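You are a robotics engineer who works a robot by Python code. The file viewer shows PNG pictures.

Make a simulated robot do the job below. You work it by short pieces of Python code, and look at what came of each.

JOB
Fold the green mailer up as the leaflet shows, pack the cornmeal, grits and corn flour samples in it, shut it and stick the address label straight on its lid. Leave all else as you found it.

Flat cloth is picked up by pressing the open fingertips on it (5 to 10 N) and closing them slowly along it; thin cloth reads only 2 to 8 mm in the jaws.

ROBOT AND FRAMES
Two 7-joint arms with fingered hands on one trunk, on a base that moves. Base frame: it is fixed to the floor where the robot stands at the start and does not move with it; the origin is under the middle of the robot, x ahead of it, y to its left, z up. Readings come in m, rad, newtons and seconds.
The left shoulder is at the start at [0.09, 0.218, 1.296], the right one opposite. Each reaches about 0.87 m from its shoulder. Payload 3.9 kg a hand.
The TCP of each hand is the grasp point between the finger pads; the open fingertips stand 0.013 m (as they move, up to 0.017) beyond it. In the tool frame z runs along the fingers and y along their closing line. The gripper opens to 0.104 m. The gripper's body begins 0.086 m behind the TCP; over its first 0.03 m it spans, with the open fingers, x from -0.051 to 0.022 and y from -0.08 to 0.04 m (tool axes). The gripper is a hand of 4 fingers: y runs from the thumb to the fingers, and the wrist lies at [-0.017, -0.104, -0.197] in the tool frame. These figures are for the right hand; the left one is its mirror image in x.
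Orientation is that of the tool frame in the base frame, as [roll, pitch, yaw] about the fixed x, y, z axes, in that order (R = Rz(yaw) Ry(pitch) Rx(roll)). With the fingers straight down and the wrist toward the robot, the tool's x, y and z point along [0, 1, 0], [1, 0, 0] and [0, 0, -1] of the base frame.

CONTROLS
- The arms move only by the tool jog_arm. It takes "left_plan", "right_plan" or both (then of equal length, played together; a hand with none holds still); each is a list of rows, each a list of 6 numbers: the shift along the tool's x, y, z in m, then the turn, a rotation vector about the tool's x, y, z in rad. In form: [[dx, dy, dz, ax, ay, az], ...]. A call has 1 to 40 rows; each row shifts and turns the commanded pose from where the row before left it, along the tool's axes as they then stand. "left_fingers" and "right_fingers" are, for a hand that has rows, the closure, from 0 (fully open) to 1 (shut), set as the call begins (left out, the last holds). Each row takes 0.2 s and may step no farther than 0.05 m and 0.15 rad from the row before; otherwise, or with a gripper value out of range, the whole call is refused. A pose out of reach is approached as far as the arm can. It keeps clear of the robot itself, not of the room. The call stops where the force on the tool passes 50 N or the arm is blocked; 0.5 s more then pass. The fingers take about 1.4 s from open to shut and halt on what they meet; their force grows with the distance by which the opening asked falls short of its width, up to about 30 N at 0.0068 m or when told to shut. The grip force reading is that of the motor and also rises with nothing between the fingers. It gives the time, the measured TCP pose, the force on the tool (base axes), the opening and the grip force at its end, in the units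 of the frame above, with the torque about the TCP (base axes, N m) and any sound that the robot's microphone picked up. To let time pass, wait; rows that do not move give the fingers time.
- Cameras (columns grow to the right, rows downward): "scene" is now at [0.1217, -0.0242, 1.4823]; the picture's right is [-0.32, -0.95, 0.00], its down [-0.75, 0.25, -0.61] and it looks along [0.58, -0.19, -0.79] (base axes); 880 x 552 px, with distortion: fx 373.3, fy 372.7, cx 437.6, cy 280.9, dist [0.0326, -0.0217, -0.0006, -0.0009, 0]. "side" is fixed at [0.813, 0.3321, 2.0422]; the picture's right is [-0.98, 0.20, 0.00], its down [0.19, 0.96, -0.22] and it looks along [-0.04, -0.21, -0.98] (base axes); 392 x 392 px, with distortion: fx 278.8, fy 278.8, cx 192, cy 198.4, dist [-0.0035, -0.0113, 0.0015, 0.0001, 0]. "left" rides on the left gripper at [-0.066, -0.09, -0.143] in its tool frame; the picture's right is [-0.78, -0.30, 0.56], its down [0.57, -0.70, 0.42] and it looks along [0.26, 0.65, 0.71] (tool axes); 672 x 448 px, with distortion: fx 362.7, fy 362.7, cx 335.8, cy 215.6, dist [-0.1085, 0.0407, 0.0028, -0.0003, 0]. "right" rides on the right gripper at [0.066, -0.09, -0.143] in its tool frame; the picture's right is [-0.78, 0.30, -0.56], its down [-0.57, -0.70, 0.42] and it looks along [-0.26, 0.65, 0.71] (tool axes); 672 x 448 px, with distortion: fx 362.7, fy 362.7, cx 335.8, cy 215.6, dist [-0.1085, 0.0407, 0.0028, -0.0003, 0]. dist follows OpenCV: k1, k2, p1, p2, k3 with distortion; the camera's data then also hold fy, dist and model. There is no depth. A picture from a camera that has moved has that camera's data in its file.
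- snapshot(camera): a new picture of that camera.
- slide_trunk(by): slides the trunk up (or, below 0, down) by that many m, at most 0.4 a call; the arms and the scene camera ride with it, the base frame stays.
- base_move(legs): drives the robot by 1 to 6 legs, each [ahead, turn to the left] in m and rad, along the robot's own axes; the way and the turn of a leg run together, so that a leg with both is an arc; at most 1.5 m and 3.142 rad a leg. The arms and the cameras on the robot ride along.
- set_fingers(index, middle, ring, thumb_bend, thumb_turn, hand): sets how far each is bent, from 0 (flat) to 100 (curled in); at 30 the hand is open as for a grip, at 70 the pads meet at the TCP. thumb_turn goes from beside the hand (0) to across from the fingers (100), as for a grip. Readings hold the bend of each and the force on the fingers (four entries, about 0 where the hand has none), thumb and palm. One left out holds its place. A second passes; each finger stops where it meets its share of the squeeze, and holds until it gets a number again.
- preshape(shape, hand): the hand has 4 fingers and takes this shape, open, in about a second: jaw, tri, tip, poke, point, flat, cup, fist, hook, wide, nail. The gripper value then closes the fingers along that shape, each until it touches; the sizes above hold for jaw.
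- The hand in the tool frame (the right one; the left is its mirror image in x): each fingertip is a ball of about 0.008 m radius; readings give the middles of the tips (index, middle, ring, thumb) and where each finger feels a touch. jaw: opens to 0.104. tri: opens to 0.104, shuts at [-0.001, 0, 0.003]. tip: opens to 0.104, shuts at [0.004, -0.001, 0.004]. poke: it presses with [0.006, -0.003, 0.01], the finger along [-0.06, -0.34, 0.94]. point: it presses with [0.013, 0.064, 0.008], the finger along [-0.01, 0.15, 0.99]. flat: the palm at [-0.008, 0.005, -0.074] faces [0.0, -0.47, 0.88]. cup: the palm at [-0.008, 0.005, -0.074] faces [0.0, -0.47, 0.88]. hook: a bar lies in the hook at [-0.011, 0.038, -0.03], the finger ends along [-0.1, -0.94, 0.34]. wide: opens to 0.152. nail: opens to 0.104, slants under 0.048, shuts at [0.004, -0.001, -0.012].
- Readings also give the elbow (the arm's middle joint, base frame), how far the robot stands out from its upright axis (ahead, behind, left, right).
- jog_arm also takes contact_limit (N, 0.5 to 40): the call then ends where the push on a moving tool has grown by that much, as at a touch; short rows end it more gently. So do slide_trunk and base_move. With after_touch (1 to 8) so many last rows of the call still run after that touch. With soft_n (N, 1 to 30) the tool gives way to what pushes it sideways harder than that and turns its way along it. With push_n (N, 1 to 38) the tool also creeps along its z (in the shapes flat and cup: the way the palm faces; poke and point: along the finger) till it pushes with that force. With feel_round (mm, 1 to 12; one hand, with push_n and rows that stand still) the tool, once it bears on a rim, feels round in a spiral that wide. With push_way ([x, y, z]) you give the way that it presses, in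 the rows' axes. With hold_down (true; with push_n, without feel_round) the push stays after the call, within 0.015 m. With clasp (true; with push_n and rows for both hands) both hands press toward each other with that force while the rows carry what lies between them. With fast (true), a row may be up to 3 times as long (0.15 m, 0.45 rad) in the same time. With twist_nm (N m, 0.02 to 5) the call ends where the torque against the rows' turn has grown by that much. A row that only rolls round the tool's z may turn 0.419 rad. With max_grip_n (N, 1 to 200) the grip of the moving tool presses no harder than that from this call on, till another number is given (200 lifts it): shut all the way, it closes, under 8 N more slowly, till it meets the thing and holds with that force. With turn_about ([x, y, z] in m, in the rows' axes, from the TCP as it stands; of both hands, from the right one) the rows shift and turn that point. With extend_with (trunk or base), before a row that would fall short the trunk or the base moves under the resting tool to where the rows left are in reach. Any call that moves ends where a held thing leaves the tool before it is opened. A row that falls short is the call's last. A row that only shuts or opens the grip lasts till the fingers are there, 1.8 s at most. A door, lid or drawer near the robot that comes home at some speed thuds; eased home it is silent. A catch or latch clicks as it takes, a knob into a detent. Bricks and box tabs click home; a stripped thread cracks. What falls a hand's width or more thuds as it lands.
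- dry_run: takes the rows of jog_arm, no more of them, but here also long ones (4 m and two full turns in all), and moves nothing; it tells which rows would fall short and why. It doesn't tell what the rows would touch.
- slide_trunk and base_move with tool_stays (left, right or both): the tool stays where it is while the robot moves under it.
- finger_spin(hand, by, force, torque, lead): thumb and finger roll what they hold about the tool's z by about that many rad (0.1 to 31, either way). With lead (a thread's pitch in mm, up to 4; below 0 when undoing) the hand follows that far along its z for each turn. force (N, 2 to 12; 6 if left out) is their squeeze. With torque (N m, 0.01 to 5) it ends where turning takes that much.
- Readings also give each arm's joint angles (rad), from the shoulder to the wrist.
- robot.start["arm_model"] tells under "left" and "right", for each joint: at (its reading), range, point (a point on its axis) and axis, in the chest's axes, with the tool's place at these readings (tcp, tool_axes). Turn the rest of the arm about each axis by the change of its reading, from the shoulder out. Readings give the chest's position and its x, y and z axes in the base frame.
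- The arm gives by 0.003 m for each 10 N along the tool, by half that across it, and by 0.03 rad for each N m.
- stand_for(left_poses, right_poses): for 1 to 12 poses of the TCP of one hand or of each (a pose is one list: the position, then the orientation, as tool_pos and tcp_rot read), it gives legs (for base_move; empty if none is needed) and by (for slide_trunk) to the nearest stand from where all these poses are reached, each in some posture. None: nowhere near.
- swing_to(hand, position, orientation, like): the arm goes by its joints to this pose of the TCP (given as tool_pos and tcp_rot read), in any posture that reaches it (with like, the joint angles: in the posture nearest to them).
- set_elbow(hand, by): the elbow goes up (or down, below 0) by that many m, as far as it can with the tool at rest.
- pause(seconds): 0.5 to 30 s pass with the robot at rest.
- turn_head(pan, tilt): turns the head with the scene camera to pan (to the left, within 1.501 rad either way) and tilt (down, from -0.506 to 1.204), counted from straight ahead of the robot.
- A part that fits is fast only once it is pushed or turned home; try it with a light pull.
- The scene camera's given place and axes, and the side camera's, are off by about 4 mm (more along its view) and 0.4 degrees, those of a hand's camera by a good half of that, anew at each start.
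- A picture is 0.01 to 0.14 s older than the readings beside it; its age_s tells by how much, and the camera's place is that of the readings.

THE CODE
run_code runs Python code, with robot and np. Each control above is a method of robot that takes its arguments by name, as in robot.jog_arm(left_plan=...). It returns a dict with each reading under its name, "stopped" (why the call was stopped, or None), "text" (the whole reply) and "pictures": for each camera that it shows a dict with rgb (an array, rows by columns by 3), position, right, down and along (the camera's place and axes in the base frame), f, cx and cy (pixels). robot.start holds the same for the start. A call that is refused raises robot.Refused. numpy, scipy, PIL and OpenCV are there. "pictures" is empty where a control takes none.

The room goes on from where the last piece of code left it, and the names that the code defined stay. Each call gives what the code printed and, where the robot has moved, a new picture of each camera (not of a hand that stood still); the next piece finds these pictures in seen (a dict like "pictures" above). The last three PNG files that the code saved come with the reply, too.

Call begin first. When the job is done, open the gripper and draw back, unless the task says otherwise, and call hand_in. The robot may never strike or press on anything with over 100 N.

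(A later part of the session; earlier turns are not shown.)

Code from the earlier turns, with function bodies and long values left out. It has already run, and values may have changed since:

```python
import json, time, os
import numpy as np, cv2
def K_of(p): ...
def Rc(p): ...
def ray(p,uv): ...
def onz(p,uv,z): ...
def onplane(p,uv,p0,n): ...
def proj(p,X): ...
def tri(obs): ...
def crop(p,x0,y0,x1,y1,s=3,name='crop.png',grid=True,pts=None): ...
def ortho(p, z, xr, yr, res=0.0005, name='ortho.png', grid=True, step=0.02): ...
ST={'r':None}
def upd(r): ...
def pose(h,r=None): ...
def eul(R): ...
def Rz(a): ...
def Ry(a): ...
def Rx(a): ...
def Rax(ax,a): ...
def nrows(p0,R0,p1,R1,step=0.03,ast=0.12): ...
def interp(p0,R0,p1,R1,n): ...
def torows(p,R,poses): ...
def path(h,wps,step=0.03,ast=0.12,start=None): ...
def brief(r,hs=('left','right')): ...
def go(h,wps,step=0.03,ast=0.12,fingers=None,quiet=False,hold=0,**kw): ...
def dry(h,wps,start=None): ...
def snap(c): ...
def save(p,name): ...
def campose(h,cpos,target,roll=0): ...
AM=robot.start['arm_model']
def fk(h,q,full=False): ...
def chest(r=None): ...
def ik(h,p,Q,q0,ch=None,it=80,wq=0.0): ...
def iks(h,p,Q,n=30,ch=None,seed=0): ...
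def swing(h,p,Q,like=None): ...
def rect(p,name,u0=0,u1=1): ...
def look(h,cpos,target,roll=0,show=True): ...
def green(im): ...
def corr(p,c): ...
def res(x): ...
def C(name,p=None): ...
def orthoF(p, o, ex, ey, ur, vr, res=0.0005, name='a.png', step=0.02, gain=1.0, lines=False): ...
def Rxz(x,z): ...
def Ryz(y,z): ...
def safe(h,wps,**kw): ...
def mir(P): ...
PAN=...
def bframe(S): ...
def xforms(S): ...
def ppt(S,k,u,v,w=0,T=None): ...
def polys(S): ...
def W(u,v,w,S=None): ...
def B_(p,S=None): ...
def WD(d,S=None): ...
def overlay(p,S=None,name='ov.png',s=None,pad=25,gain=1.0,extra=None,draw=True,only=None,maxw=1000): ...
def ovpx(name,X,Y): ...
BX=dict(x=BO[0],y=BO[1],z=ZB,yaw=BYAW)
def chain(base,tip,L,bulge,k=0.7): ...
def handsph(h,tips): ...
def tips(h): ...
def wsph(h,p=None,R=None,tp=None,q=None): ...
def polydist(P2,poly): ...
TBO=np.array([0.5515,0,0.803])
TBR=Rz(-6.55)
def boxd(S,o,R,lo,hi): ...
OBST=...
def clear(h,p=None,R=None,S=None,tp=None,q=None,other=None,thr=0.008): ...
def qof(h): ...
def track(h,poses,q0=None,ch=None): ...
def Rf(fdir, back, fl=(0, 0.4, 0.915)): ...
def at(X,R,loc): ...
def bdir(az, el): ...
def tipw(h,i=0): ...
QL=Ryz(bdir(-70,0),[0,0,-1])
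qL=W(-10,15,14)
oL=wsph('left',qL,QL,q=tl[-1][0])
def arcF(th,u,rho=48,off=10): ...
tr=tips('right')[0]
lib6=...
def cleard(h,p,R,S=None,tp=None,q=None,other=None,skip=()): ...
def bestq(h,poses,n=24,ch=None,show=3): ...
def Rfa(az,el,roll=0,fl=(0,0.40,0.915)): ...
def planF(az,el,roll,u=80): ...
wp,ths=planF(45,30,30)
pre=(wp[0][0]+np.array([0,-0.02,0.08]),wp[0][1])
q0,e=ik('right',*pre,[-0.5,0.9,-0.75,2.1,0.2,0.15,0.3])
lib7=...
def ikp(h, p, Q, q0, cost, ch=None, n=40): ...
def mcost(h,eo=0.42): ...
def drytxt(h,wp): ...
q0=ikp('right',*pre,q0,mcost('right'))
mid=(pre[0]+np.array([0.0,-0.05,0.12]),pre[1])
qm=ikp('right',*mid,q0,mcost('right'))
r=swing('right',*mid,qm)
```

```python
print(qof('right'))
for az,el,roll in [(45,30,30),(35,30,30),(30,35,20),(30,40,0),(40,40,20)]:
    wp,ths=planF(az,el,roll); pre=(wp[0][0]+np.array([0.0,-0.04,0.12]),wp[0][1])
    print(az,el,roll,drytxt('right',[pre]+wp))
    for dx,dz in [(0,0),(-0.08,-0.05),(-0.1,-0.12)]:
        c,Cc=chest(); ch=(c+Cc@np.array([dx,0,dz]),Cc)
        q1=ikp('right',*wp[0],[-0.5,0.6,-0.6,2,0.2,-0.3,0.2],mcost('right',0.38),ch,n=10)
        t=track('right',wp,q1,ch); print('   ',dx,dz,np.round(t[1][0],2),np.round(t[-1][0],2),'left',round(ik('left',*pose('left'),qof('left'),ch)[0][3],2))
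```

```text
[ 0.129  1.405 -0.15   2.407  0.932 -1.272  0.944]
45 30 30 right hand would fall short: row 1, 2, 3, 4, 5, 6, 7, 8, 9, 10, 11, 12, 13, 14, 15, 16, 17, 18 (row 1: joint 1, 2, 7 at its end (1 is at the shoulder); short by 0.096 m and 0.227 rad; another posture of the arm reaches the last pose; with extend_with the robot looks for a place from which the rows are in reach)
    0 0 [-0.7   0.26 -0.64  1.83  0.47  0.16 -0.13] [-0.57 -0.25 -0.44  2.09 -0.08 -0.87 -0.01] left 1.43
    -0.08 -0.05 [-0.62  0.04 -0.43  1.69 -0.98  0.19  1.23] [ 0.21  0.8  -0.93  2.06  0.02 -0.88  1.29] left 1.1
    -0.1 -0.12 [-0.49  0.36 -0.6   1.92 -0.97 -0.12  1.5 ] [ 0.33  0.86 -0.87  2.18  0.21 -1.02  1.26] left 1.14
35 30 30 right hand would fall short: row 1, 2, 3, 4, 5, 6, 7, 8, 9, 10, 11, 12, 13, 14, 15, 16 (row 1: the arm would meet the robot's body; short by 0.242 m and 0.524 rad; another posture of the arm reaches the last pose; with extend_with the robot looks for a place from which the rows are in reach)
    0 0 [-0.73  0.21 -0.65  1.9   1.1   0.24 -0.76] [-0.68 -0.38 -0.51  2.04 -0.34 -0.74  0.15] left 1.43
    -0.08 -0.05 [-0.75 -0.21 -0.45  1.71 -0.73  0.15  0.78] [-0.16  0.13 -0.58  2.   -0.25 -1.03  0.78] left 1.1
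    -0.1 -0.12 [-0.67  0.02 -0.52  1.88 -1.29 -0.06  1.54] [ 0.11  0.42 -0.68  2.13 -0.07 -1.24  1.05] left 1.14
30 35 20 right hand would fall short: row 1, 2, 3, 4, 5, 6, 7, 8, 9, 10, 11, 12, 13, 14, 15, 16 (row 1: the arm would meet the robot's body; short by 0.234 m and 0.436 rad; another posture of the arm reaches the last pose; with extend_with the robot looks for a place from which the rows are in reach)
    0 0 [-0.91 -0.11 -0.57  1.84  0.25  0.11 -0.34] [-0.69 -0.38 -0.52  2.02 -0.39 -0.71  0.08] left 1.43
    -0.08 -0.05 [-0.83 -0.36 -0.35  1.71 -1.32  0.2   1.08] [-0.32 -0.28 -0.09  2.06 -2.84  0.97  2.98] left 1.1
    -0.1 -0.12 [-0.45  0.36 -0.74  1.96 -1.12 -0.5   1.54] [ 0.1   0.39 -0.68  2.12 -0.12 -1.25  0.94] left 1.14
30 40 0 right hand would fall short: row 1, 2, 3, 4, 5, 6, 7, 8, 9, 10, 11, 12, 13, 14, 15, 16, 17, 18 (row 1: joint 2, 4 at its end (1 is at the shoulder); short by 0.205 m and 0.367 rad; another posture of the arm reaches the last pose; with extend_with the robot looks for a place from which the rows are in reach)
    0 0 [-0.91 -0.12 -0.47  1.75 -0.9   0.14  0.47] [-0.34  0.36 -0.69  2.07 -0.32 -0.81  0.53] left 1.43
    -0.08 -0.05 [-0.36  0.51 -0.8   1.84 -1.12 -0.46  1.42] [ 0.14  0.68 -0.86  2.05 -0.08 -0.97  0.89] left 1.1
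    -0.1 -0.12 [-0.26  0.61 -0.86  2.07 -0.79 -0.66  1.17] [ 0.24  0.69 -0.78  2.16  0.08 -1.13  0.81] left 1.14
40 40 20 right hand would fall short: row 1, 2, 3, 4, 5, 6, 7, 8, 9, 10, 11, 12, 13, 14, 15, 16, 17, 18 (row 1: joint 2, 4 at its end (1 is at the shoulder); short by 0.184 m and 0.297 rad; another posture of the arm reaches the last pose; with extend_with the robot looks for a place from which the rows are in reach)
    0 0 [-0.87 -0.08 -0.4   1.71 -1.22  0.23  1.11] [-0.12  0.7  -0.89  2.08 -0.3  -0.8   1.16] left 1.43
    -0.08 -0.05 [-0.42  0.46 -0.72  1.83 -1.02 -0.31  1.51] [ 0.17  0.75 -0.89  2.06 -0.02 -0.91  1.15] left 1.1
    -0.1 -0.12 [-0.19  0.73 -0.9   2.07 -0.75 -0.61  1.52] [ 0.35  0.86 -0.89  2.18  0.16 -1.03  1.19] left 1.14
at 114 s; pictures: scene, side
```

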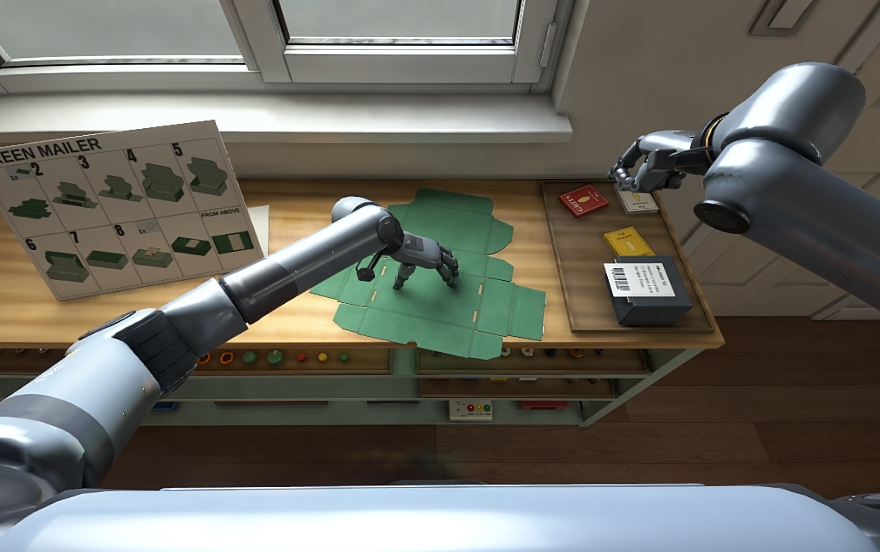

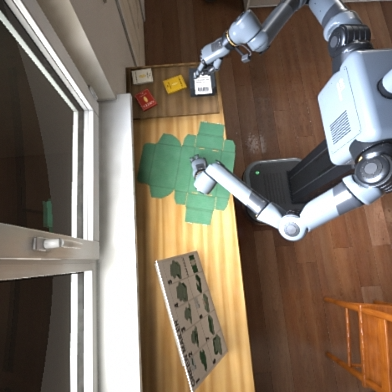

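```python
p,R=pose('left'); r=go('left',[(p+[0,0,0.03],R),(p+[0.03,0,0.20],R)],quiet=True)
r=upd(robot.base_move(legs=[[-0.09,0]])); r=upd(robot.slide_trunk(by=-0.12)); brief(r); print(r['robot x, y, heading'],r['chest position'])
r=upd(robot.turn_head(pan=0.0,tilt=0.85))
for az,el,roll in [(45,30,30),(35,35,20),(40,40,20)]:
    wp,ths=planF(az,el,roll); pre=(wp[0][0]+np.array([0.0,-0.04,0.08]),wp[0][1])
    print(az,el,roll,drytxt('right',[pre]+wp))
print(drytxt('left',[(qL+[0,0,0.05],QL),(qL,QL)]))
overlay(C('scene',snap('scene')),name='a.png')
```

```text
t 119.0 stopped: None
 left pos [0.6314, -0.0431, 0.8903] rot [3.14, 0.0, 0.003] F [0.4, 1.0, -0.3] T [-0.05, -0.02, 0.01] gap 0.1032 ff [0.0, 0.0, 0.0, 0.0, 0.0, 0.1]
 right pos [0.5123, -0.3339, 0.9808] rot [-3.141, 0.001, 1.457] F [-0.8, -0.4, 0.1] T [-0.01, -0.03, -0.02] gap 0.0 ff [0.0, 0.1, 0.0, 0.1, 0.0, 0.1]
[0.0438, 0.0018, -0.114] [0.0478, 0.0012, 1.1623]
45 30 30 right hand would fall short: row 1, 2, 3, 4, 5, 6, 7, 8, 9, 10, 11, 12, 13, 14, 15, 16, 17, 18 (row 1: joint 1, 2, 7 at its end (1 is at the shoulder); short by 0.029 m and 0.087 rad; another posture of the arm reaches the last pose; with extend_with the robot looks for a place from which the rows are in reach)
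35 35 20 right hand would fall short: row 1, 2, 3, 4, 5, 6, 7, 8 (row 1: the arm would meet the robot's body; short by 0.147 m and 0.367 rad; another posture of the arm reaches the last pose; with extend_with the robot looks for a place from which the rows are in reach)
40 40 20 right hand would fall short: row 2, 3, 4, 5, 6, 7, 8, 9, 10, 11, 12, 13, 14, 15, 16, 17, 18 (row 2: joint 1, 2, 4 at its end (1 is at the shoulder); short by 0.092 m and 0.0 rad; another posture of the arm reaches the last pose; with extend_with the robot looks for a place from which the rows are in reach)
every row is in reach
at 120 s; pictures: scene, right, left, side, a.png
```

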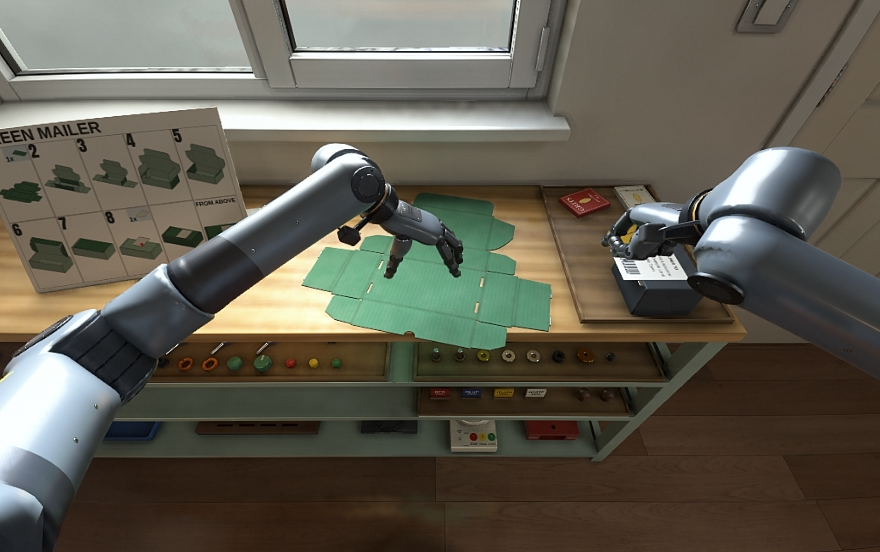

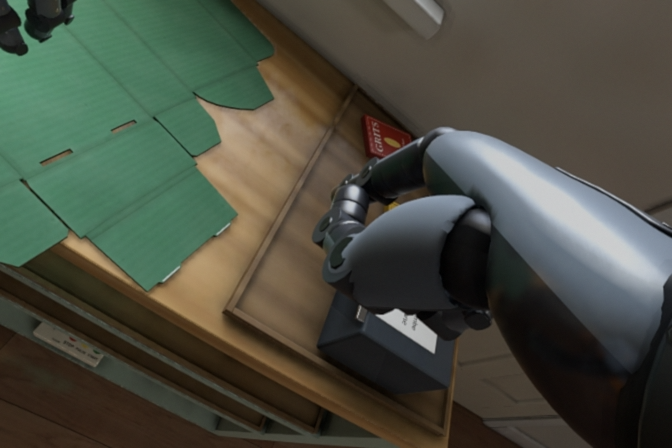

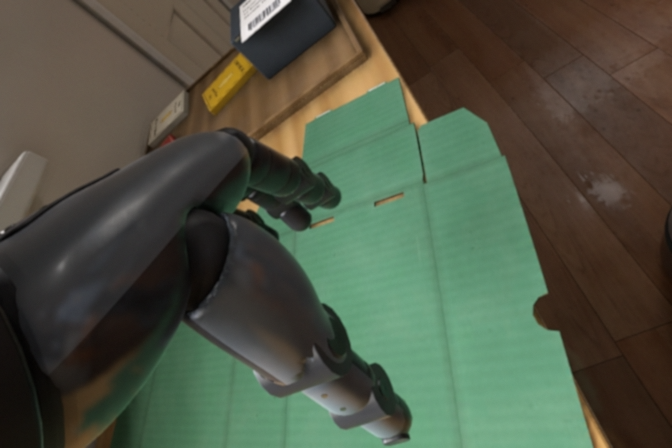

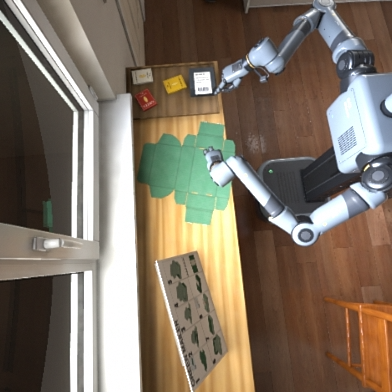

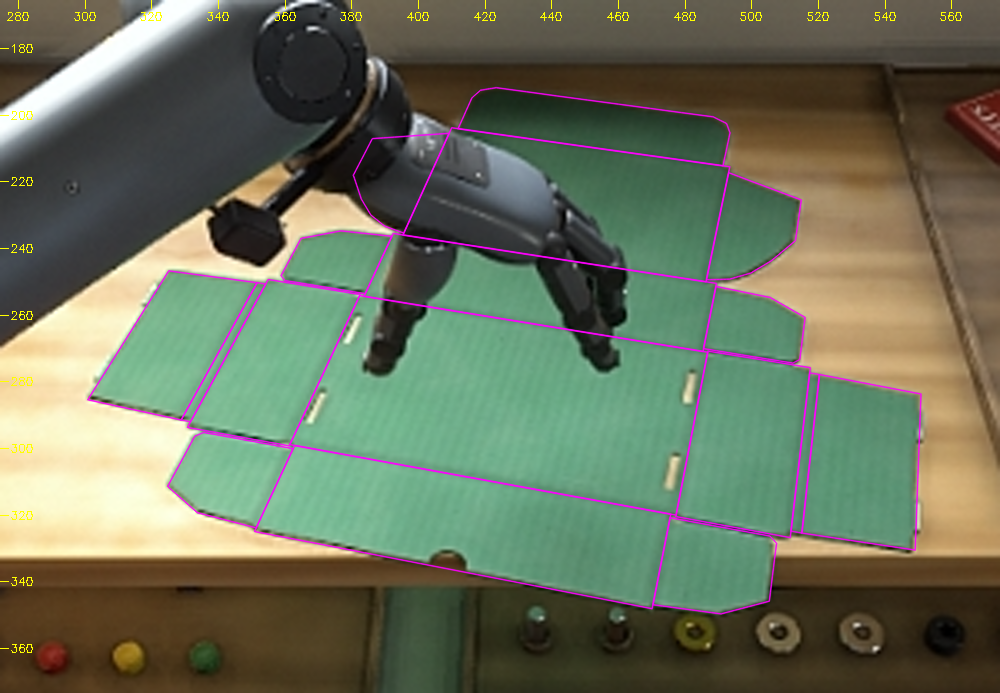

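```python
def hold(h,q,Q,n=8,up=0.05):
    r=safe(h,[(q+[0,0,up],Q),(q+[0,0,0.004],Q)],quiet=True)
    if r is None: return None
    r=go(h,[(q+[0,0,-0.02],Q)],step=0.002,contact_limit=2,quiet=True)
    r=upd(robot.jog_arm(**{h+'_plan':[[0]*6]*6},push_n=n,hold_down=True)); brief(r,(h,))
    print('tips',B_(np.array([tipw(h,i) for i in range(4)])).round(1).tolist()); return r
hold('left',qL,QL)
r=upd(robot.set_elbow(hand='right',by=-0.15)); print(qof('right'),r['right_elbow'])
for az,el,roll in [(45,30,30),(35,35,20),(40,40,20)]:
    wp,ths=planF(az,el,roll); pre=(wp[0][0]+np.array([0.0,-0.04,0.08]),wp[0][1])
    print(az,el,roll,drytxt('right',[pre]+wp))
```

```text
t 125.0 stopped: None
 left pos [0.6869, -0.0494, 0.8131] rot [3.123, -0.005, 0.004] F [-1.2, 2.9, 9.4] T [-0.52, -0.05, -0.05] gap 0.1036 ff [0.0, 8.8, 0.0, 0.1, 0.1, 0.1]
  | left_mean force: [-0.36, 1.41, 5.67]
  | left_still pressing with: 8
  | left_touch: [-, [0.0102, 0.0635, 0.0117], -, -]
  | right_mean force: [0.05, -0.13, -0.01]
  | left joints allow a turn about the tool's z of: [0.524, -2.967]
tips [[51.5, 23.4, 6.4], [44.1, 45.4, 5.3], [35.6, 68.3, 9.7], [-64.8, -6.5, 6.0]]
[ 0.168  0.778 -0.038  2.372  0.628 -1.696  0.597] [0.1476, -0.435, 0.9633]
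45 30 30 right hand would fall short: row 1, 2, 3, 4, 5, 6, 7, 8, 9, 10, 11, 12, 13, 14, 15, 16, 17, 18 (row 1: joint 1, 7 at its end (1 is at the shoulder); short by 0.029 m and 0.087 rad; another posture of the arm reaches the last pose; with extend_with the robot looks for a place from which the rows are in reach)
35 35 20 right hand would fall short: row 1, 2, 3, 4, 5, 6, 7 (row 1: the arm would meet the robot's body; short by 0.144 m and 0.367 rad; another posture of the arm reaches the last pose; with extend_with the robot looks for a place from which the rows are in reach)
40 40 20 right hand would fall short: row 2, 3, 4, 5, 6, 7, 8, 9, 10, 11, 12, 13, 14, 15, 16, 17, 18 (row 2: joint 1, 2, 4 at its end (1 is at the shoulder); short by 0.09 m and 0.0 rad; another posture of the arm reaches the last pose; with extend_with the robot looks for a place from which the rows are in reach)
at 127 s; pictures: scene, left, side
```

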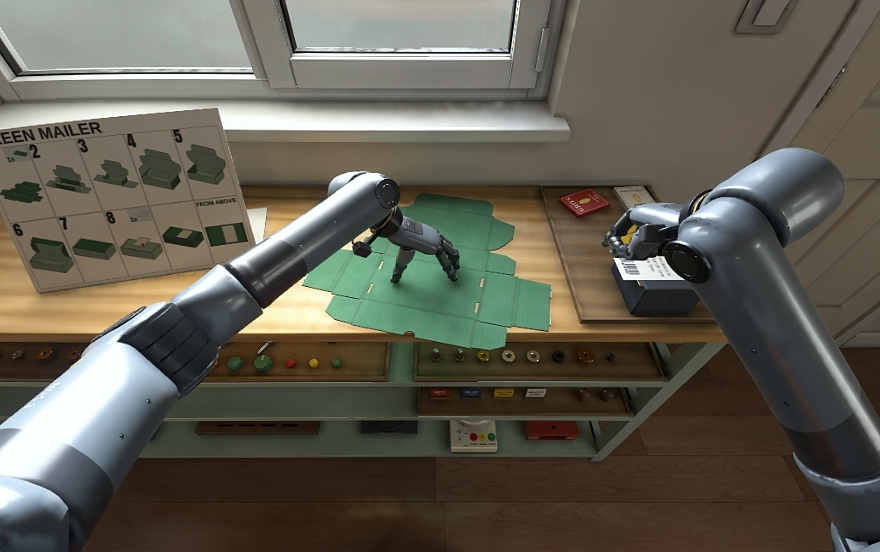

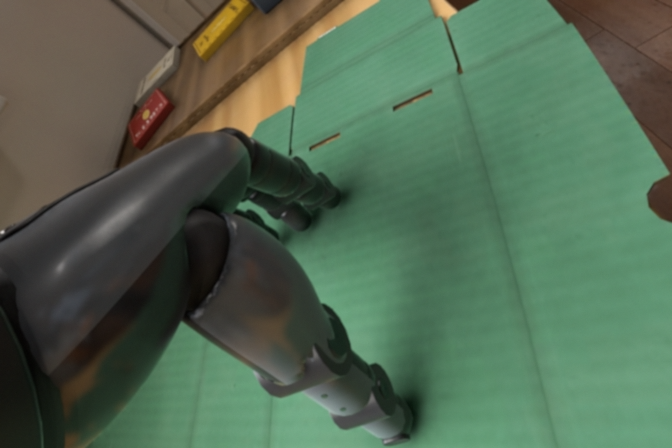

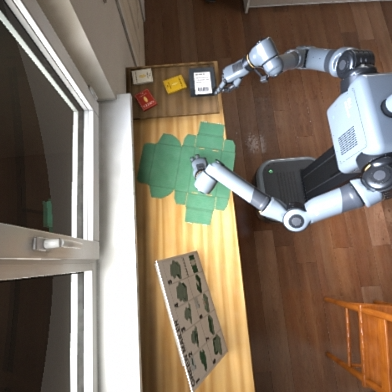

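```python
p,R=pose('right')
for az,el,roll in [(45,30,30),(35,35,20),(40,40,20),(30,40,0)]:
    wp,ths=planF(az,el,roll)
    v1=(np.array([0.52,-0.22,0.87]),R); v2=at(W(95,-140,50),Rfa(az,55,roll),tr)
    print(az,el,roll,drytxt('right',[v1,v2]+wp))
    t=track('right',path('right',[v1,v2]+wp[:2])); print([np.round(a[0],2) for a in t[::5]], clear('right',*v1,BX,other=wsph('left',q=qof('left'))),clear('right',*v2,BX,other=wsph('left',q=qof('left'))))
```

```text
45 30 30 every row is in reach
[array([ 0.16,  0.76, -0.13,  2.38,  0.55, -1.67,  0.64]), array([ 0.16,  0.66, -0.54,  2.29,  0.2 , -1.53,  0.83]), array([-0.15,  0.58, -0.75,  2.44, -0.1 , -1.19,  0.96]), array([-0.56,  0.37, -0.66,  2.11, -0.66, -0.25,  1.14])]  
35 35 20 every row is in reach
[array([ 0.16,  0.76, -0.13,  2.38,  0.55, -1.67,  0.64]), array([ 0.16,  0.66, -0.54,  2.29,  0.2 , -1.53,  0.83]), array([-0.11,  0.58, -0.84,  2.42, -0.25, -1.25,  1.02]), array([-0.42,  0.5 , -0.78,  2.06, -0.99, -0.51,  1.48])]  
40 40 20 every row is in reach
[array([ 0.16,  0.76, -0.13,  2.38,  0.55, -1.67,  0.64]), array([ 0.16,  0.66, -0.54,  2.29,  0.2 , -1.53,  0.83]), array([-0.12,  0.62, -0.79,  2.43, -0.14, -1.19,  0.92]), array([-0.4 ,  0.53, -0.78,  2.16, -0.62, -0.57,  1.13])]  
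30 40 0 every row is in reach
[array([ 0.16,  0.76, -0.13,  2.38,  0.55, -1.67,  0.64]), array([ 0.16,  0.66, -0.54,  2.29,  0.2 , -1.53,  0.83]), array([-0.04,  0.68, -0.86,  2.43, -0.19, -1.23,  0.82]), array([-0.28,  0.64, -0.88,  2.15, -0.78, -0.72,  1.14])]
at 127 s; pictures: scene, side
```

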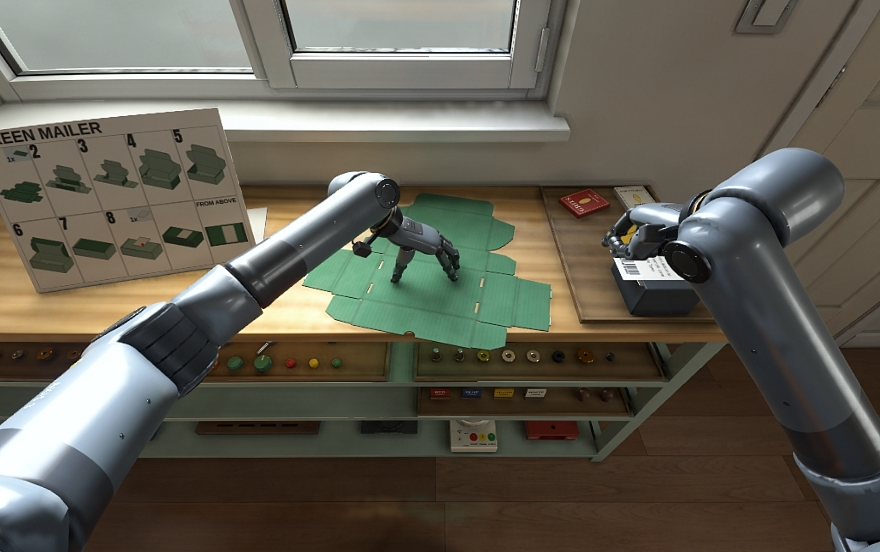

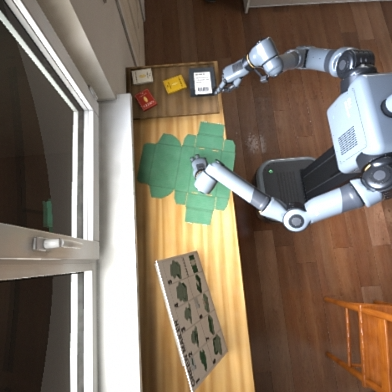

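```python
az,el,roll=35,35,20; tr=tips('right')[0]
wp,ths=planF(az,el,roll); v2=at(W(95,-140,50),Rfa(az,55,roll),tr)
r=go('right',[v1,v2]+wp[:2],quiet=True); r=go('right',wp[1:2],quiet=True); print(B_(tipw('right')),tips('right')[0])
tr=tips('right')[0]; wp,ths=planF(az,el,roll)
def fl(r,h): return 'tip %s F %s ff %s touch %s'%(B_(tipw(h)).round(1),(bframe(BX)[1].T@np.array(r.get(h+'_mean force',r[h+'_wrist_force']))).round(1),r[h+'_finger forces'],r.get(h+'_touch'))
for w,th in list(zip(wp,ths))[2:10]:
    r=go('right',[w],step=0.006,quiet=True,hold=2); print(th,r['stopped'],fl(r,'right'))
    if r['stopped']: break
overlay(C('scene',snap('scene')),dict(BX,F=62),name='a.png')
```

```text
[  84.7663 -149.8236  -20.0437] [0.0123 0.0586 0.0038]
0 None tip [  79.5 -124.5  -16.8] F [-0.3 -0.2 -0.4] ff [0.3, 0.0, 0.0, 0.1, 0.0, 0.0] touch [[0.0119, 0.0612, -0.0087], None, None, None]
0 None tip [  84.5 -126.    -5.3] F [ 1.3 -4.5 -1.1] ff [6.0, 0.0, 0.1, 0.0, 0.0, 0.0] touch [[0.0098, 0.0666, -0.0127], None, None, None]
10 None tip [  78.4 -117.2    4.4] F [ 1.6 -5.1 -2. ] ff [5.4, 0.1, 0.1, 0.1, 0.0, 0.0] touch [[0.0121, 0.0666, -0.0121], None, None, None]
20 None tip [  80.9 -116.5   13.7] F [ 1.2 -3.3 -2.7] ff [4.0, 0.0, 0.0, 0.1, 0.0, 0.1] touch [[0.0123, 0.0675, -0.0109], None, None, None]
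30 None tip [  80.7 -110.2   21.4] F [ 2.5 -4.6 -3.5] ff [5.3, 0.0, 0.0, 0.0, 0.0, 0.0] touch [[0.0121, 0.0684, -0.0105], None, None, None]
40 None tip [  79.1 -105.8   27.3] F [ 2.  -3.5 -3. ] ff [4.5, 0.0, 0.0, 0.0, 0.1, 0.0] touch [[0.0121, 0.0688, -0.0087], None, None, None]
50 None tip [ 80.9 -99.9  36. ] F [ 2.1 -3.2 -3.1] ff [4.7, 0.1, 0.0, 0.0, 0.1, 0.0] touch [[0.0115, 0.0697, -0.0075], None, None, None]
60 None tip [ 79.  -95.   40.3] F [ 1.6 -3.3 -3.3] ff [4.5, 0.0, 0.0, 0.0, 0.0, 0.0] touch [[0.0113, 0.0701, -0.0029], None, None, None]
at 143 s; pictures: scene, right, left, side, a.png
```

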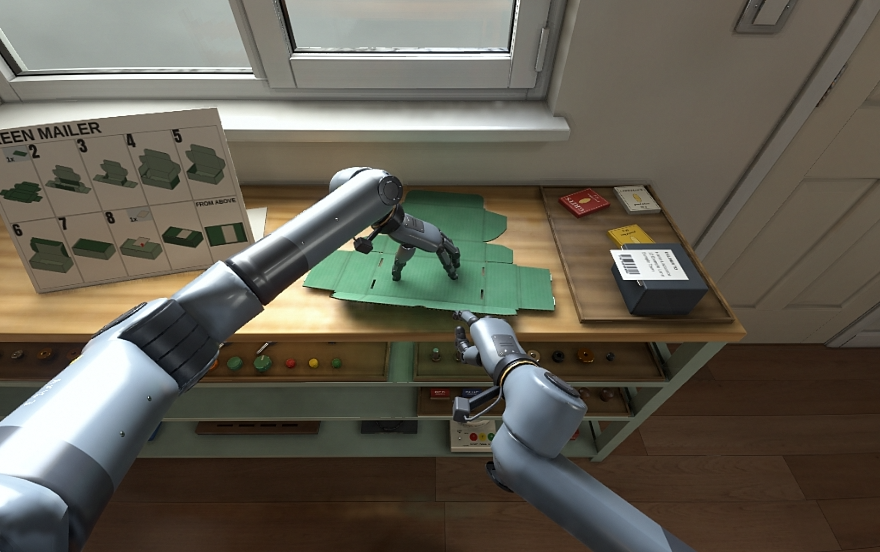

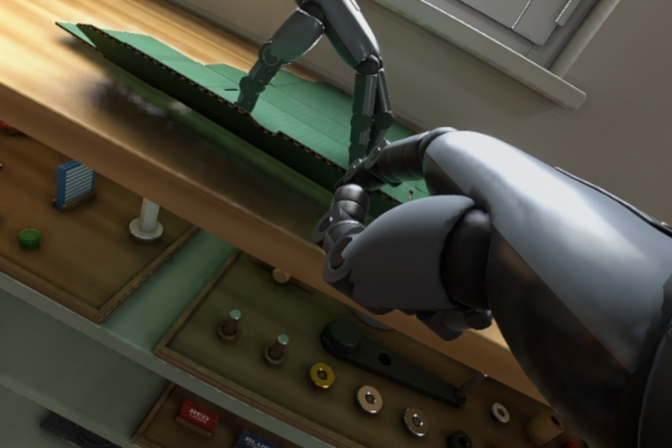

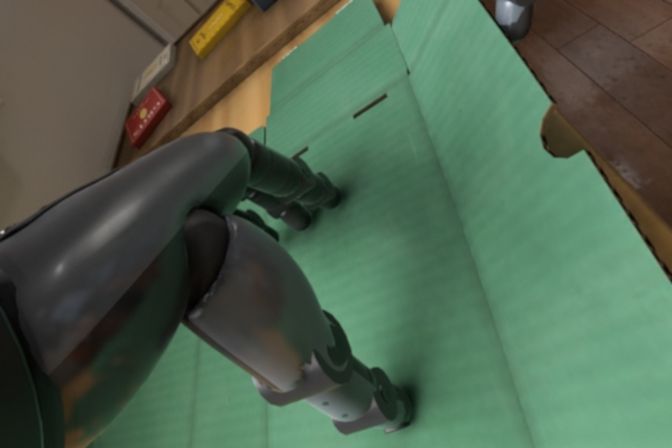

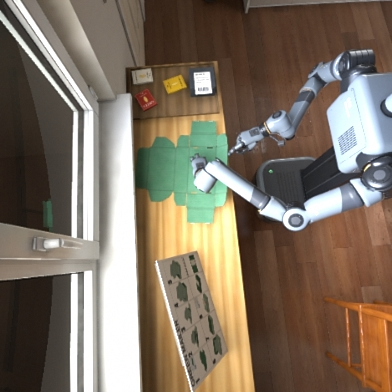

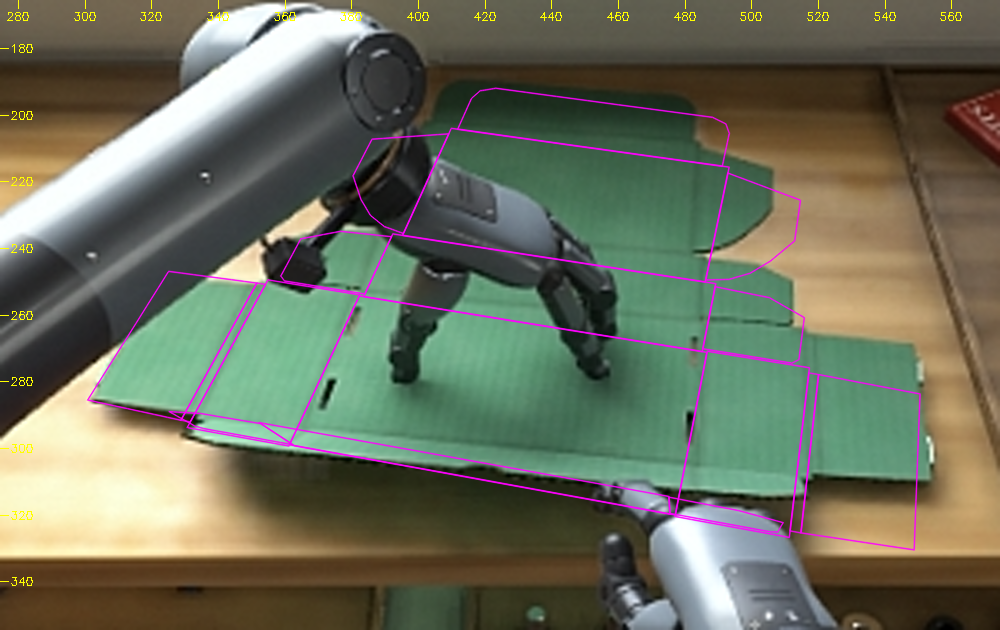

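```python
brief(ST['r'],('left',)); print(B_(np.array([tipw('left',i) for i in range(4)])).round(1))
p,R=pose('right')
r=go('right',[(p+WD([0.015,-0.035,-0.012]),R),(p+WD([0.03,-0.06,0.0]),R)],step=0.006,hold=3)
brief(r,('left',))
overlay(C('scene',snap('scene')),dict(BX,F=32),name='a.png')
```

```text
t 142.7 stopped: None
 left pos [0.6883, -0.0509, 0.8183] rot [-3.139, -0.005, 0.0] F [2.0, -2.3, 8.6] T [0.3, -0.02, -0.07] gap 0.0931 ff [0.1, 1.7, 0.0, 0.1, 6.4, 0.0]
  | left_mean force: [3.45, -1.43, 7.7]
  | left_still pressing with: 8
  | left_touch: [-, [0.0068, 0.0632, 0.0112], -, [-0.0054, -0.0634, 0.0093]]
  | right_mean force: [-3.66, -0.37, -3.33]
  | right_touch: [[0.0113, 0.0701, -0.0029], -, -, -]
  | right joints allow a turn about the tool's z of: [1.047, -4.363]
[[ 52.4  25.   10.3]
 [ 45.5  46.7   9.1]
 [ 36.7  69.9  13.7]
 [-60.5  -4.1  12.6]]
t 148.4 stopped: None
 right pos [0.4293, -0.1078, 0.8218] rot [2.78, -0.245, 1.589] F [0.3, -0.6, 0.0] T [0.01, -0.01, 0.01] gap 0.0003 ff [0.0, 0.0, 0.1, 0.0, 0.0, 0.0]
  | left_mean force: [-0.84, 3.49, 8.32]
  | left_still pressing with: 8
  | left_touch: [-, [0.0101, 0.0641, 0.0135], -, -]
  | right_mean force: [-0.15, -0.11, 0.03]
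  | right joints allow a turn about the tool's z of: [1.047, -4.538]
t 148.4 stopped: None
 left pos [0.686, -0.0481, 0.8144] rot [3.123, -0.005, 0.006] F [-1.3, 4.3, 7.3] T [-0.45, -0.09, -0.01] gap 0.1038 ff [0.1, 8.7, 0.0, 0.0, 0.0, 0.0]
  | left_mean force: [-0.84, 3.49, 8.32]
  | left_still pressing with: 8
  | left_touch: [-, [0.0101, 0.0641, 0.0135], -, -]
  | right_mean force: [-0.15, -0.11, 0.03]
  | right joints allow a turn about the tool's z of: [1.047, -4.538]
at 148 s; pictures: scene, right, left, side, a.png
```

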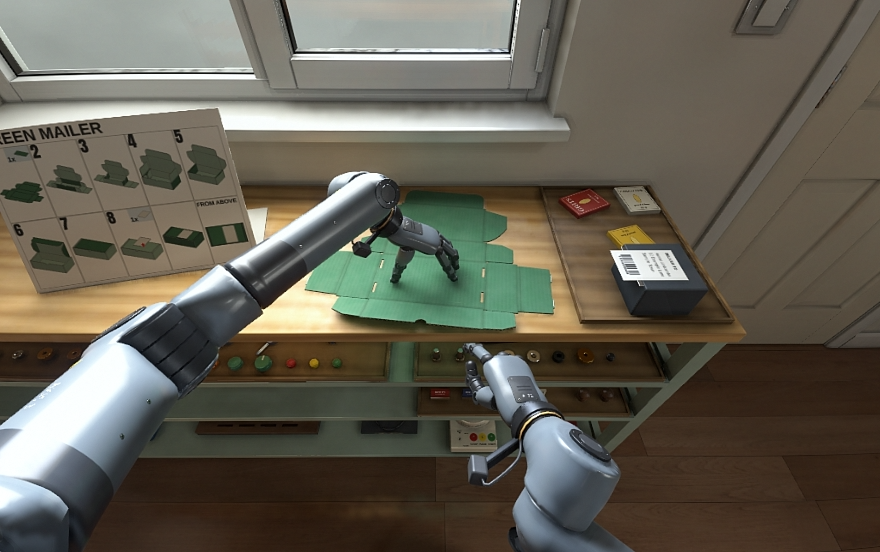

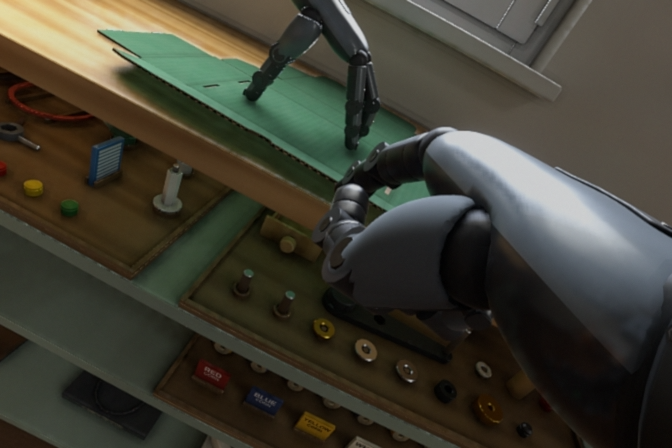

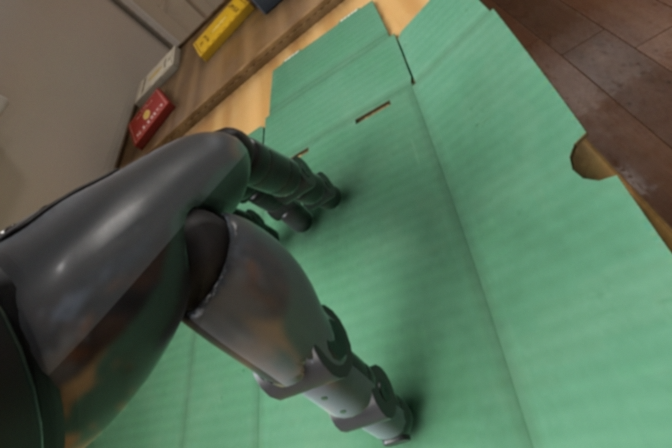

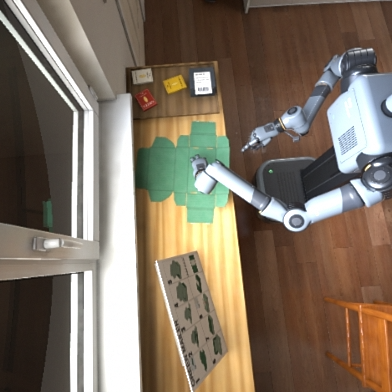

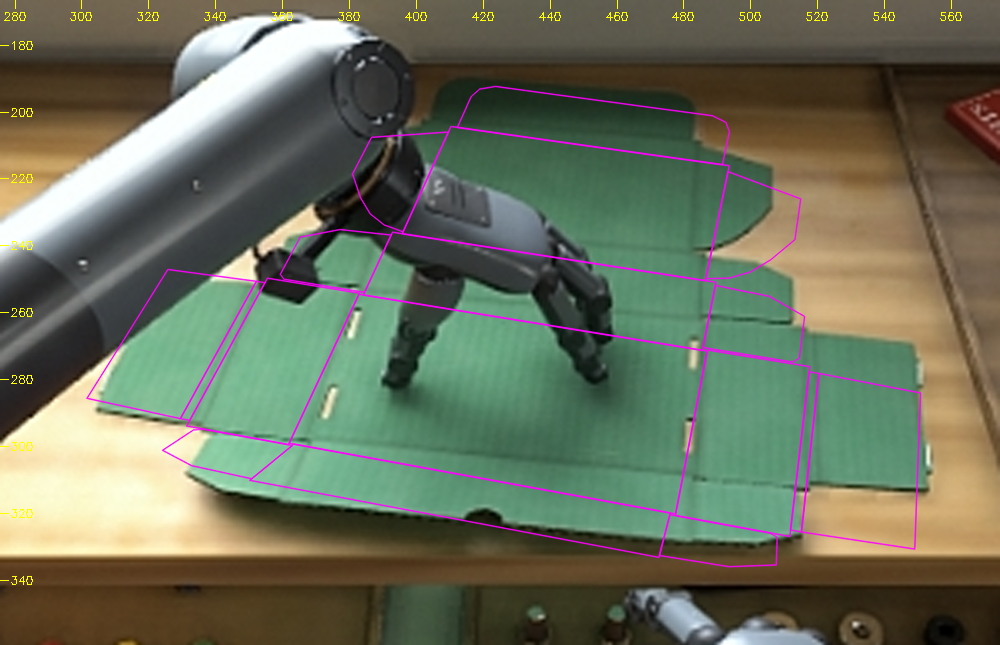

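```python
lib8=r'''
def armsph(h):
    s,N=wsph(h,q=qof(h)); c,Cc=chest(); pts=fk(h,qof(h),True)[2]@Cc.T+c
    return np.vstack([s]+[np.r_[pts[1]+(pts[3]-pts[1])*t,0.06] for t in np.linspace(0.3,1,6)]+[np.r_[pts[5],0.055]])
def occmask(p,name,grow=0.003):
    H,Wd=p['rgb'].shape[:2]; m=np.zeros((H,Wd),np.uint8)
    for h in ('left','right'):
        s=armsph(h) if h!=name else wsph(h)[0][~np.isin(wsph(h)[1],['cam','stalk','wrist','flange'])]
        Y=(s[:,:3]-np.array(p['position']))@Rc(p).T; k=(Y[:,2]>0.03)&(np.hypot(Y[:,0],Y[:,1])<1.7*Y[:,2])
        if not k.any(): continue
        for uv,y,r_ in zip(proj(p,s[k,:3]),Y[k],s[k,3]):
            cv2.circle(m,(int(uv[0]),int(uv[1])),int((r_+grow)*p['f']*np.linalg.norm(y)/y[2]**2*0.97)+1,1,-1)
    return m>0
def grab(names=('scene','left','right','side')):
    out=[]
    for n in names:
        p=C(n,snap(n)); p['occ']=occmask(p,n); p['name']=n; out.append(p)
    return out
def prep(p):
    if 'g' not in p:
        f=cv2.GaussianBlur(p['rgb'].astype(np.float32),(0,0),0.7)+4
        g=(f[...,1]-f[...,0])/f.sum(2); p['g']=np.clip((g-0.0)/0.08,0,1)
        p['L']=np.log(f.sum(2))
def sil(p,S,P=None):
    H,Wd=p['rgb'].shape[:2]; m=np.zeros((H,Wd),np.uint8)
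    for k,v in (P or polys(S)).items():
        X=np.vstack([np.linspace(a,b,4,endpoint=False) for a,b in zip(v,np.roll(v,-1,0))])
        Y=(X-np.array(p['position']))@Rc(p).T
        X=X[(Y[:,2]>0.02)&(np.hypot(Y[:,0],Y[:,1])<2.2*Y[:,2])]
        if len(X)>2: cv2.fillPoly(m,[(proj(p,X)*16).astype(np.int32)],255,cv2.LINE_8,4)
    return m
def silcost(pics,S):
    P=polys(S); c=0
    for p in pics:
        prep(p); m=sil(p,S,P)>0; d=np.linalg.norm(np.array(p['position'])-[S['x'],S['y'],S['z']])/p['f']
        if 'w' not in p: p['w']=np.where(p['occ'],0,1-2*p['g'])
        c+=p['w'][m].sum()*(d*1000)
    return c
def silfit(pics,S,free,scale=1.,n=6):
    S=dict(S); c=silcost(pics,S); st={k:scale*(0.006 if k in 'xyz' else 3. if k=='yaw' else 12.) for k in free}
    for it in range(n):
        for k in free:
            for sg in (1,-1):
                moved=False
                while True:
                    S2=dict(S); S2[k]=S.get(k,0)+sg*st[k]; c2=silcost(pics,S2)
                    if c2<c-1: S,c,moved=S2,c2,True
                    else: break
                if moved: break
        for k in st: st[k]*=0.6
    return S
def edgepts(dens=0.008):
    E=[]
    for k,(par,hp,ax,poly) in PAN.items():
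        v=np.array(poly,float)*1e-3
        for a,b in zip(v,np.roll(v,-1,0)):
            L=np.linalg.norm(b-a)
            if L<0.009: continue
            n=max(1,int(L/dens))
            for t in (np.arange(n)+.5)/n: E.append((k,np.r_[a+(b-a)*t,-0.0005],np.r_[(b-a)/L,0]))
    return np.array([e[0] for e in E]),np.array([e[1] for e in E]),np.array([e[2] for e in E])
EK,EP,ET=edgepts()
def eworld(S):
    T=xforms(S); X=np.zeros_like(EP); D=np.zeros_like(EP)
    for k,(R,t) in T.items(): s=EK==k; X[s]=EP[s]@R.T+t; D[s]=ET[s]@R.T
    return X,D,T
def visible(p,X,T):
    o=np.array(p['position']); d=X-o; vis=np.ones(len(X),bool); dn=np.linalg.norm(d,axis=1)
    for k,(R,t) in T.items():
        n=R[:,2]; den=d@n; den=np.where(np.abs(den)<1e-9,1e-9,den); s=((t-o)@n)/den; hit=(s>0)&((1-s)*dn>0.004)&(EK!=k)
        if hit.any():
            L=(o+d[hit]*s[hit,None]-t)@R; i=np.where(hit)[0][polydist(L[:,:2],PAN[k][3])<0.0005]; vis[i]=False
    Y=d@Rc(p).T; vis&=(Y[:,2]>0.02)&(np.hypot(Y[:,0],Y[:,1])<1.5*Y[:,2])
    return vis
def edgefit(pics,S,free,ranges=(6,4,3,2),verbose=True,prior=20.):
    from scipy.ndimage import map_coordinates
    from scipy.optimize import least_squares
    S=dict(S); S00=dict(S); sc=np.array([0.001 if k in ('x','y','z') else 1. for k in free])
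    for rg in ranges:
        X,D,T=eworld(S); M=[]
        for p in pics:
            prep(p); H,Wd=p['g'].shape; vis=visible(p,X,T); uv=proj(p,X); tg=proj(p,X+D*0.001)-uv; nr=np.stack([-tg[:,1],tg[:,0]],1); nr/=np.linalg.norm(nr,axis=1,keepdims=True)+1e-9
            vis&=(uv[:,0]>8)&(uv[:,0]<Wd-8)&(uv[:,1]>8)&(uv[:,1]<H-8); i=np.where(vis)[0]
            i=i[~p['occ'][uv[i,1].astype(int),uv[i,0].astype(int)]]
            if len(i)==0: continue
            mm=np.linalg.norm(X[i]-p['position'],axis=1).mean()/p['f']*1000; R_=max(1.5,rg/mm)
            s=np.linspace(-R_,R_,21); Q=uv[i,None]+s[None,:,None]*nr[i,None]
            f=lambda im,Q:map_coordinates(im,[Q[...,1],Q[...,0]],order=1,mode='nearest')
            e=0.6*nr[i,None]; gg=np.abs(f(p['g'],Q+e)-f(p['g'],Q-e))+0.9*np.abs(f(p['L'],Q+e)-f(p['L'],Q-e))
            j=(gg*np.exp(-0.25*(s/R_)**2)).argmax(1); st=gg[np.arange(len(i)),j]; k=(st>0.07)&(j>0)&(j<20)
            M.append((p,i[k],Q[np.arange(len(i)),j][k],nr[i][k],np.minimum(st[k],0.3)/0.3/max(0.7,0.8/mm)))
        def res(x):
            S2=dict(S); S2.update(zip(free,x*sc)); X=eworld(S2)[0]
            return np.concatenate([((proj(p,X[i])-q)*n).sum(1)*w for p,i,q,n,w in M if len(i)]+[(x-np.array([S00.get(k,0) for k in free])/sc)/prior])
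        so=least_squares(res,np.array([S.get(k,0) for k in free])/sc,loss='cauchy',diff_step=None,max_nfev=15)
        S.update(zip(free,[float(a) for a in so.x*sc]))
    if verbose:
        sd=np.sqrt(np.diag(np.linalg.pinv(so.jac.T@so.jac)))
        print(' '.join('%s=%.*f(%.1f)'%(k,4 if k in ('x','y','z') else 1,S[k],s_) for k,s_ in zip(free,sd)))
    return S
def ptfit(obs,S,free):
    # obs: ((pic,uv),panel,u,v)
    from scipy.optimize import least_squares
    sc=np.array([0.001 if k in ('x','y','z') else 1. for k in free]); x0=np.array([S.get(k,0) for k in free])/sc
    def res(x):
        S2=dict(S); S2.update(zip(free,x*sc)); T=xforms(S2)
        return np.concatenate([proj(p,ppt(S2,k,u,v,T=T))[0]-uv for (p,uv),k,u,v in obs]+[(x-x0)/100])
    so=least_squares(res,x0); S=dict(S); S.update(zip(free,[float(a) for a in so.x*sc])); print({k:round(S[k],4) for k in free},np.round(so.fun[:2*len(obs)],1)); return S
def show(pics,S=None,draw=True,only=None):
    for p,n in zip(pics,'abc'):
        try: overlay(p,S,n+'.png',gain={'right':1.5,'left':1.15}.get(p.get('name'),1.2),draw=draw,only=only,maxw=900)
        except Exception as e: print('no view',p.get('name'))
'''
open('lib8.py','w').write(lib8); exec(lib8)
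t0=time.time(); G=grab(); 
S=silfit(G,dict(BX,F=17,yaw=-12),['x','y','yaw','F']); print(S,time.time()-t0)
S=edgefit(G,S,['x','y','yaw','F','FR','FL']); print(time.time()-t0)
show(G,S)
```

```text
{'x': np.float64(0.6836921238883511), 'y': np.float64(-0.061895345709907575), 'z': np.float64(0.804765777250345), 'yaw': -14.28, 'F': 3.4448000000000003} 5.271723985671997
x=0.6832(0.1) y=-0.0588(0.2) yaw=-13.8(0.1) F=1.4(0.2) FR=5.3(1.1) FL=5.1(0.5)
6.23789644241333
at 148 s; pictures: a.png, b.png, c.png
```

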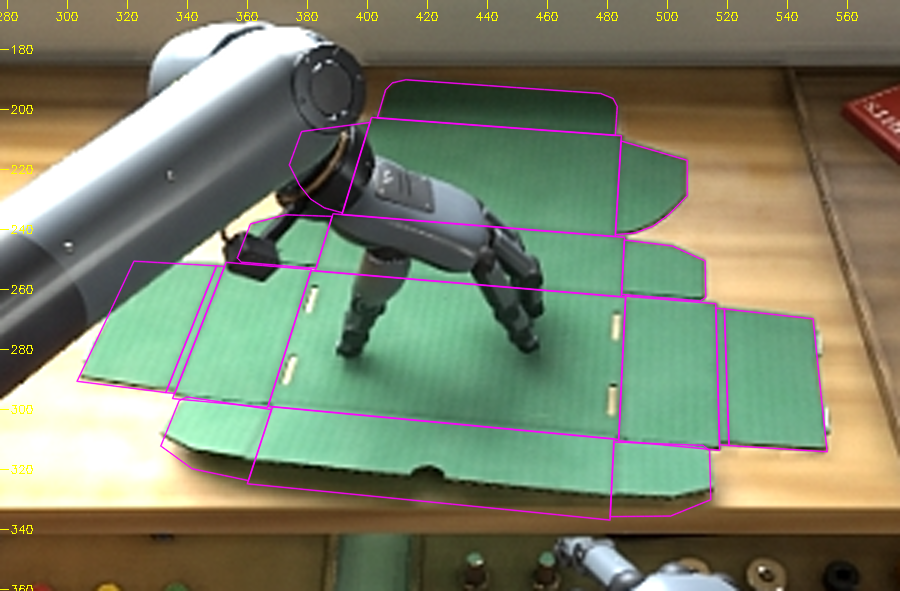

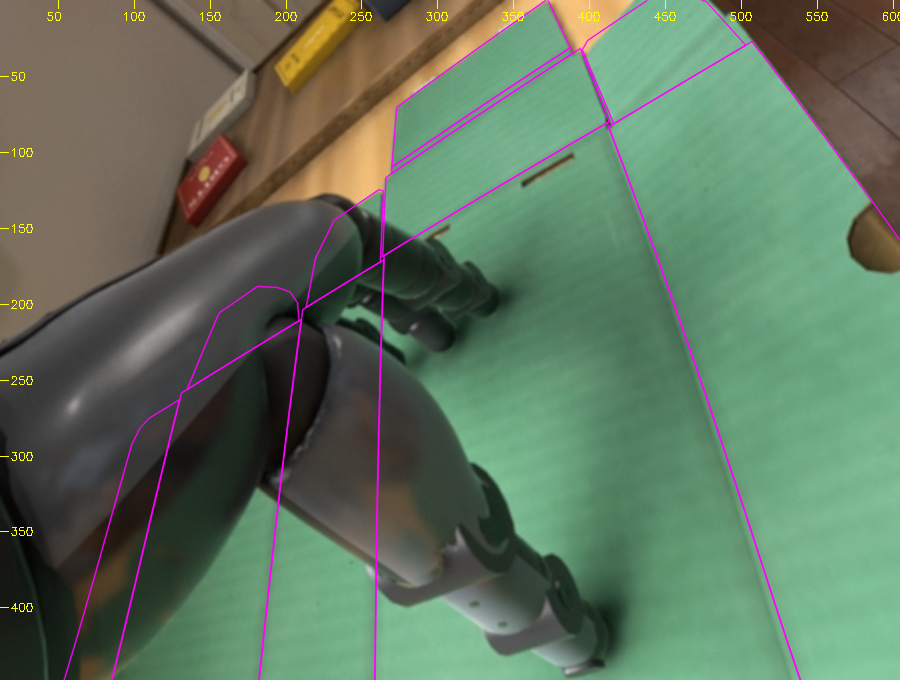

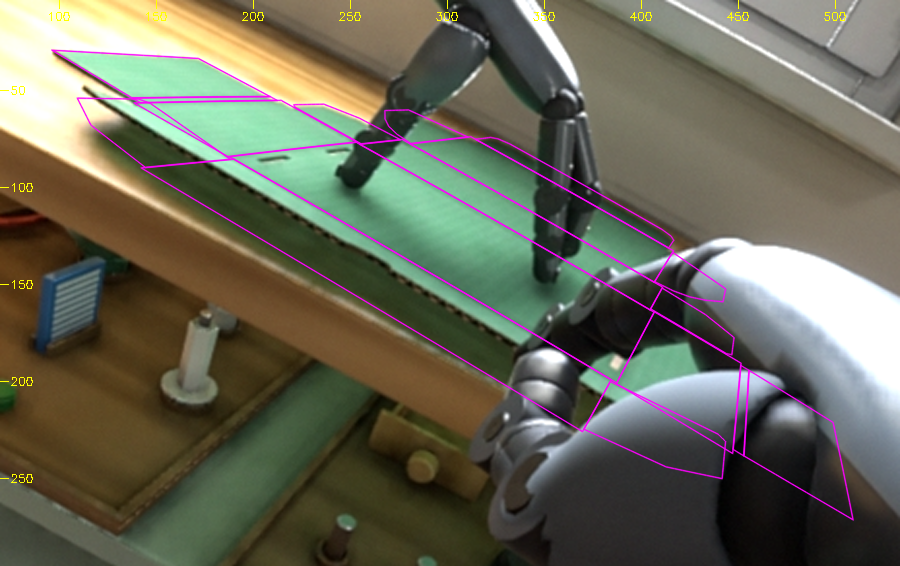

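```python
for p,uv in [(G[2],(230,130)),(G[2],(260,120)),(G[0],(420,290)),(G[0],(440,195)),(G[0],(400,324)),(G[1],(500,200))]: print(p['rgb'][uv[1],uv[0]])
add=r'''
def prep(p):
    if 'g' not in p:
        f=cv2.GaussianBlur(p['rgb'].astype(np.float32),(0,0),0.7)+4; s=f.sum(2)
        p['g']=np.clip(np.minimum((f[...,1]-f[...,0])/s/0.08,((f[...,2]-f[...,0])/s+0.07)/0.06),0,1)
        p['L']=np.log(s)
'''
open('lib8.py','a').write(add); exec(add)
G=grab()
S=silfit(G,dict(S,F=17,FR=0,FL=0),['F'],0.5); print(S)
S=edgefit(G,S,['x','y','yaw','F','FR','FL']); BX=S
show([G[0],G[2]],S)
```

```text
[33 42 24]
[ 62 100  78]
[ 79 129  99]
[28 44 28]
[40 42 21]
[ 91 137 107]
{'x': 0.683243408123925, 'y': -0.0587870889048483, 'z': np.float64(0.804765777250345), 'yaw': -13.821102970223277, 'F': 18.296, 'FR': 0, 'FL': 0}
x=0.6847(0.2) y=-0.0588(0.2) yaw=-13.9(0.1) F=17.1(0.2) FR=-0.5(0.8) FL=-0.3(0.4)
at 148 s; pictures: a.png, b.png
```

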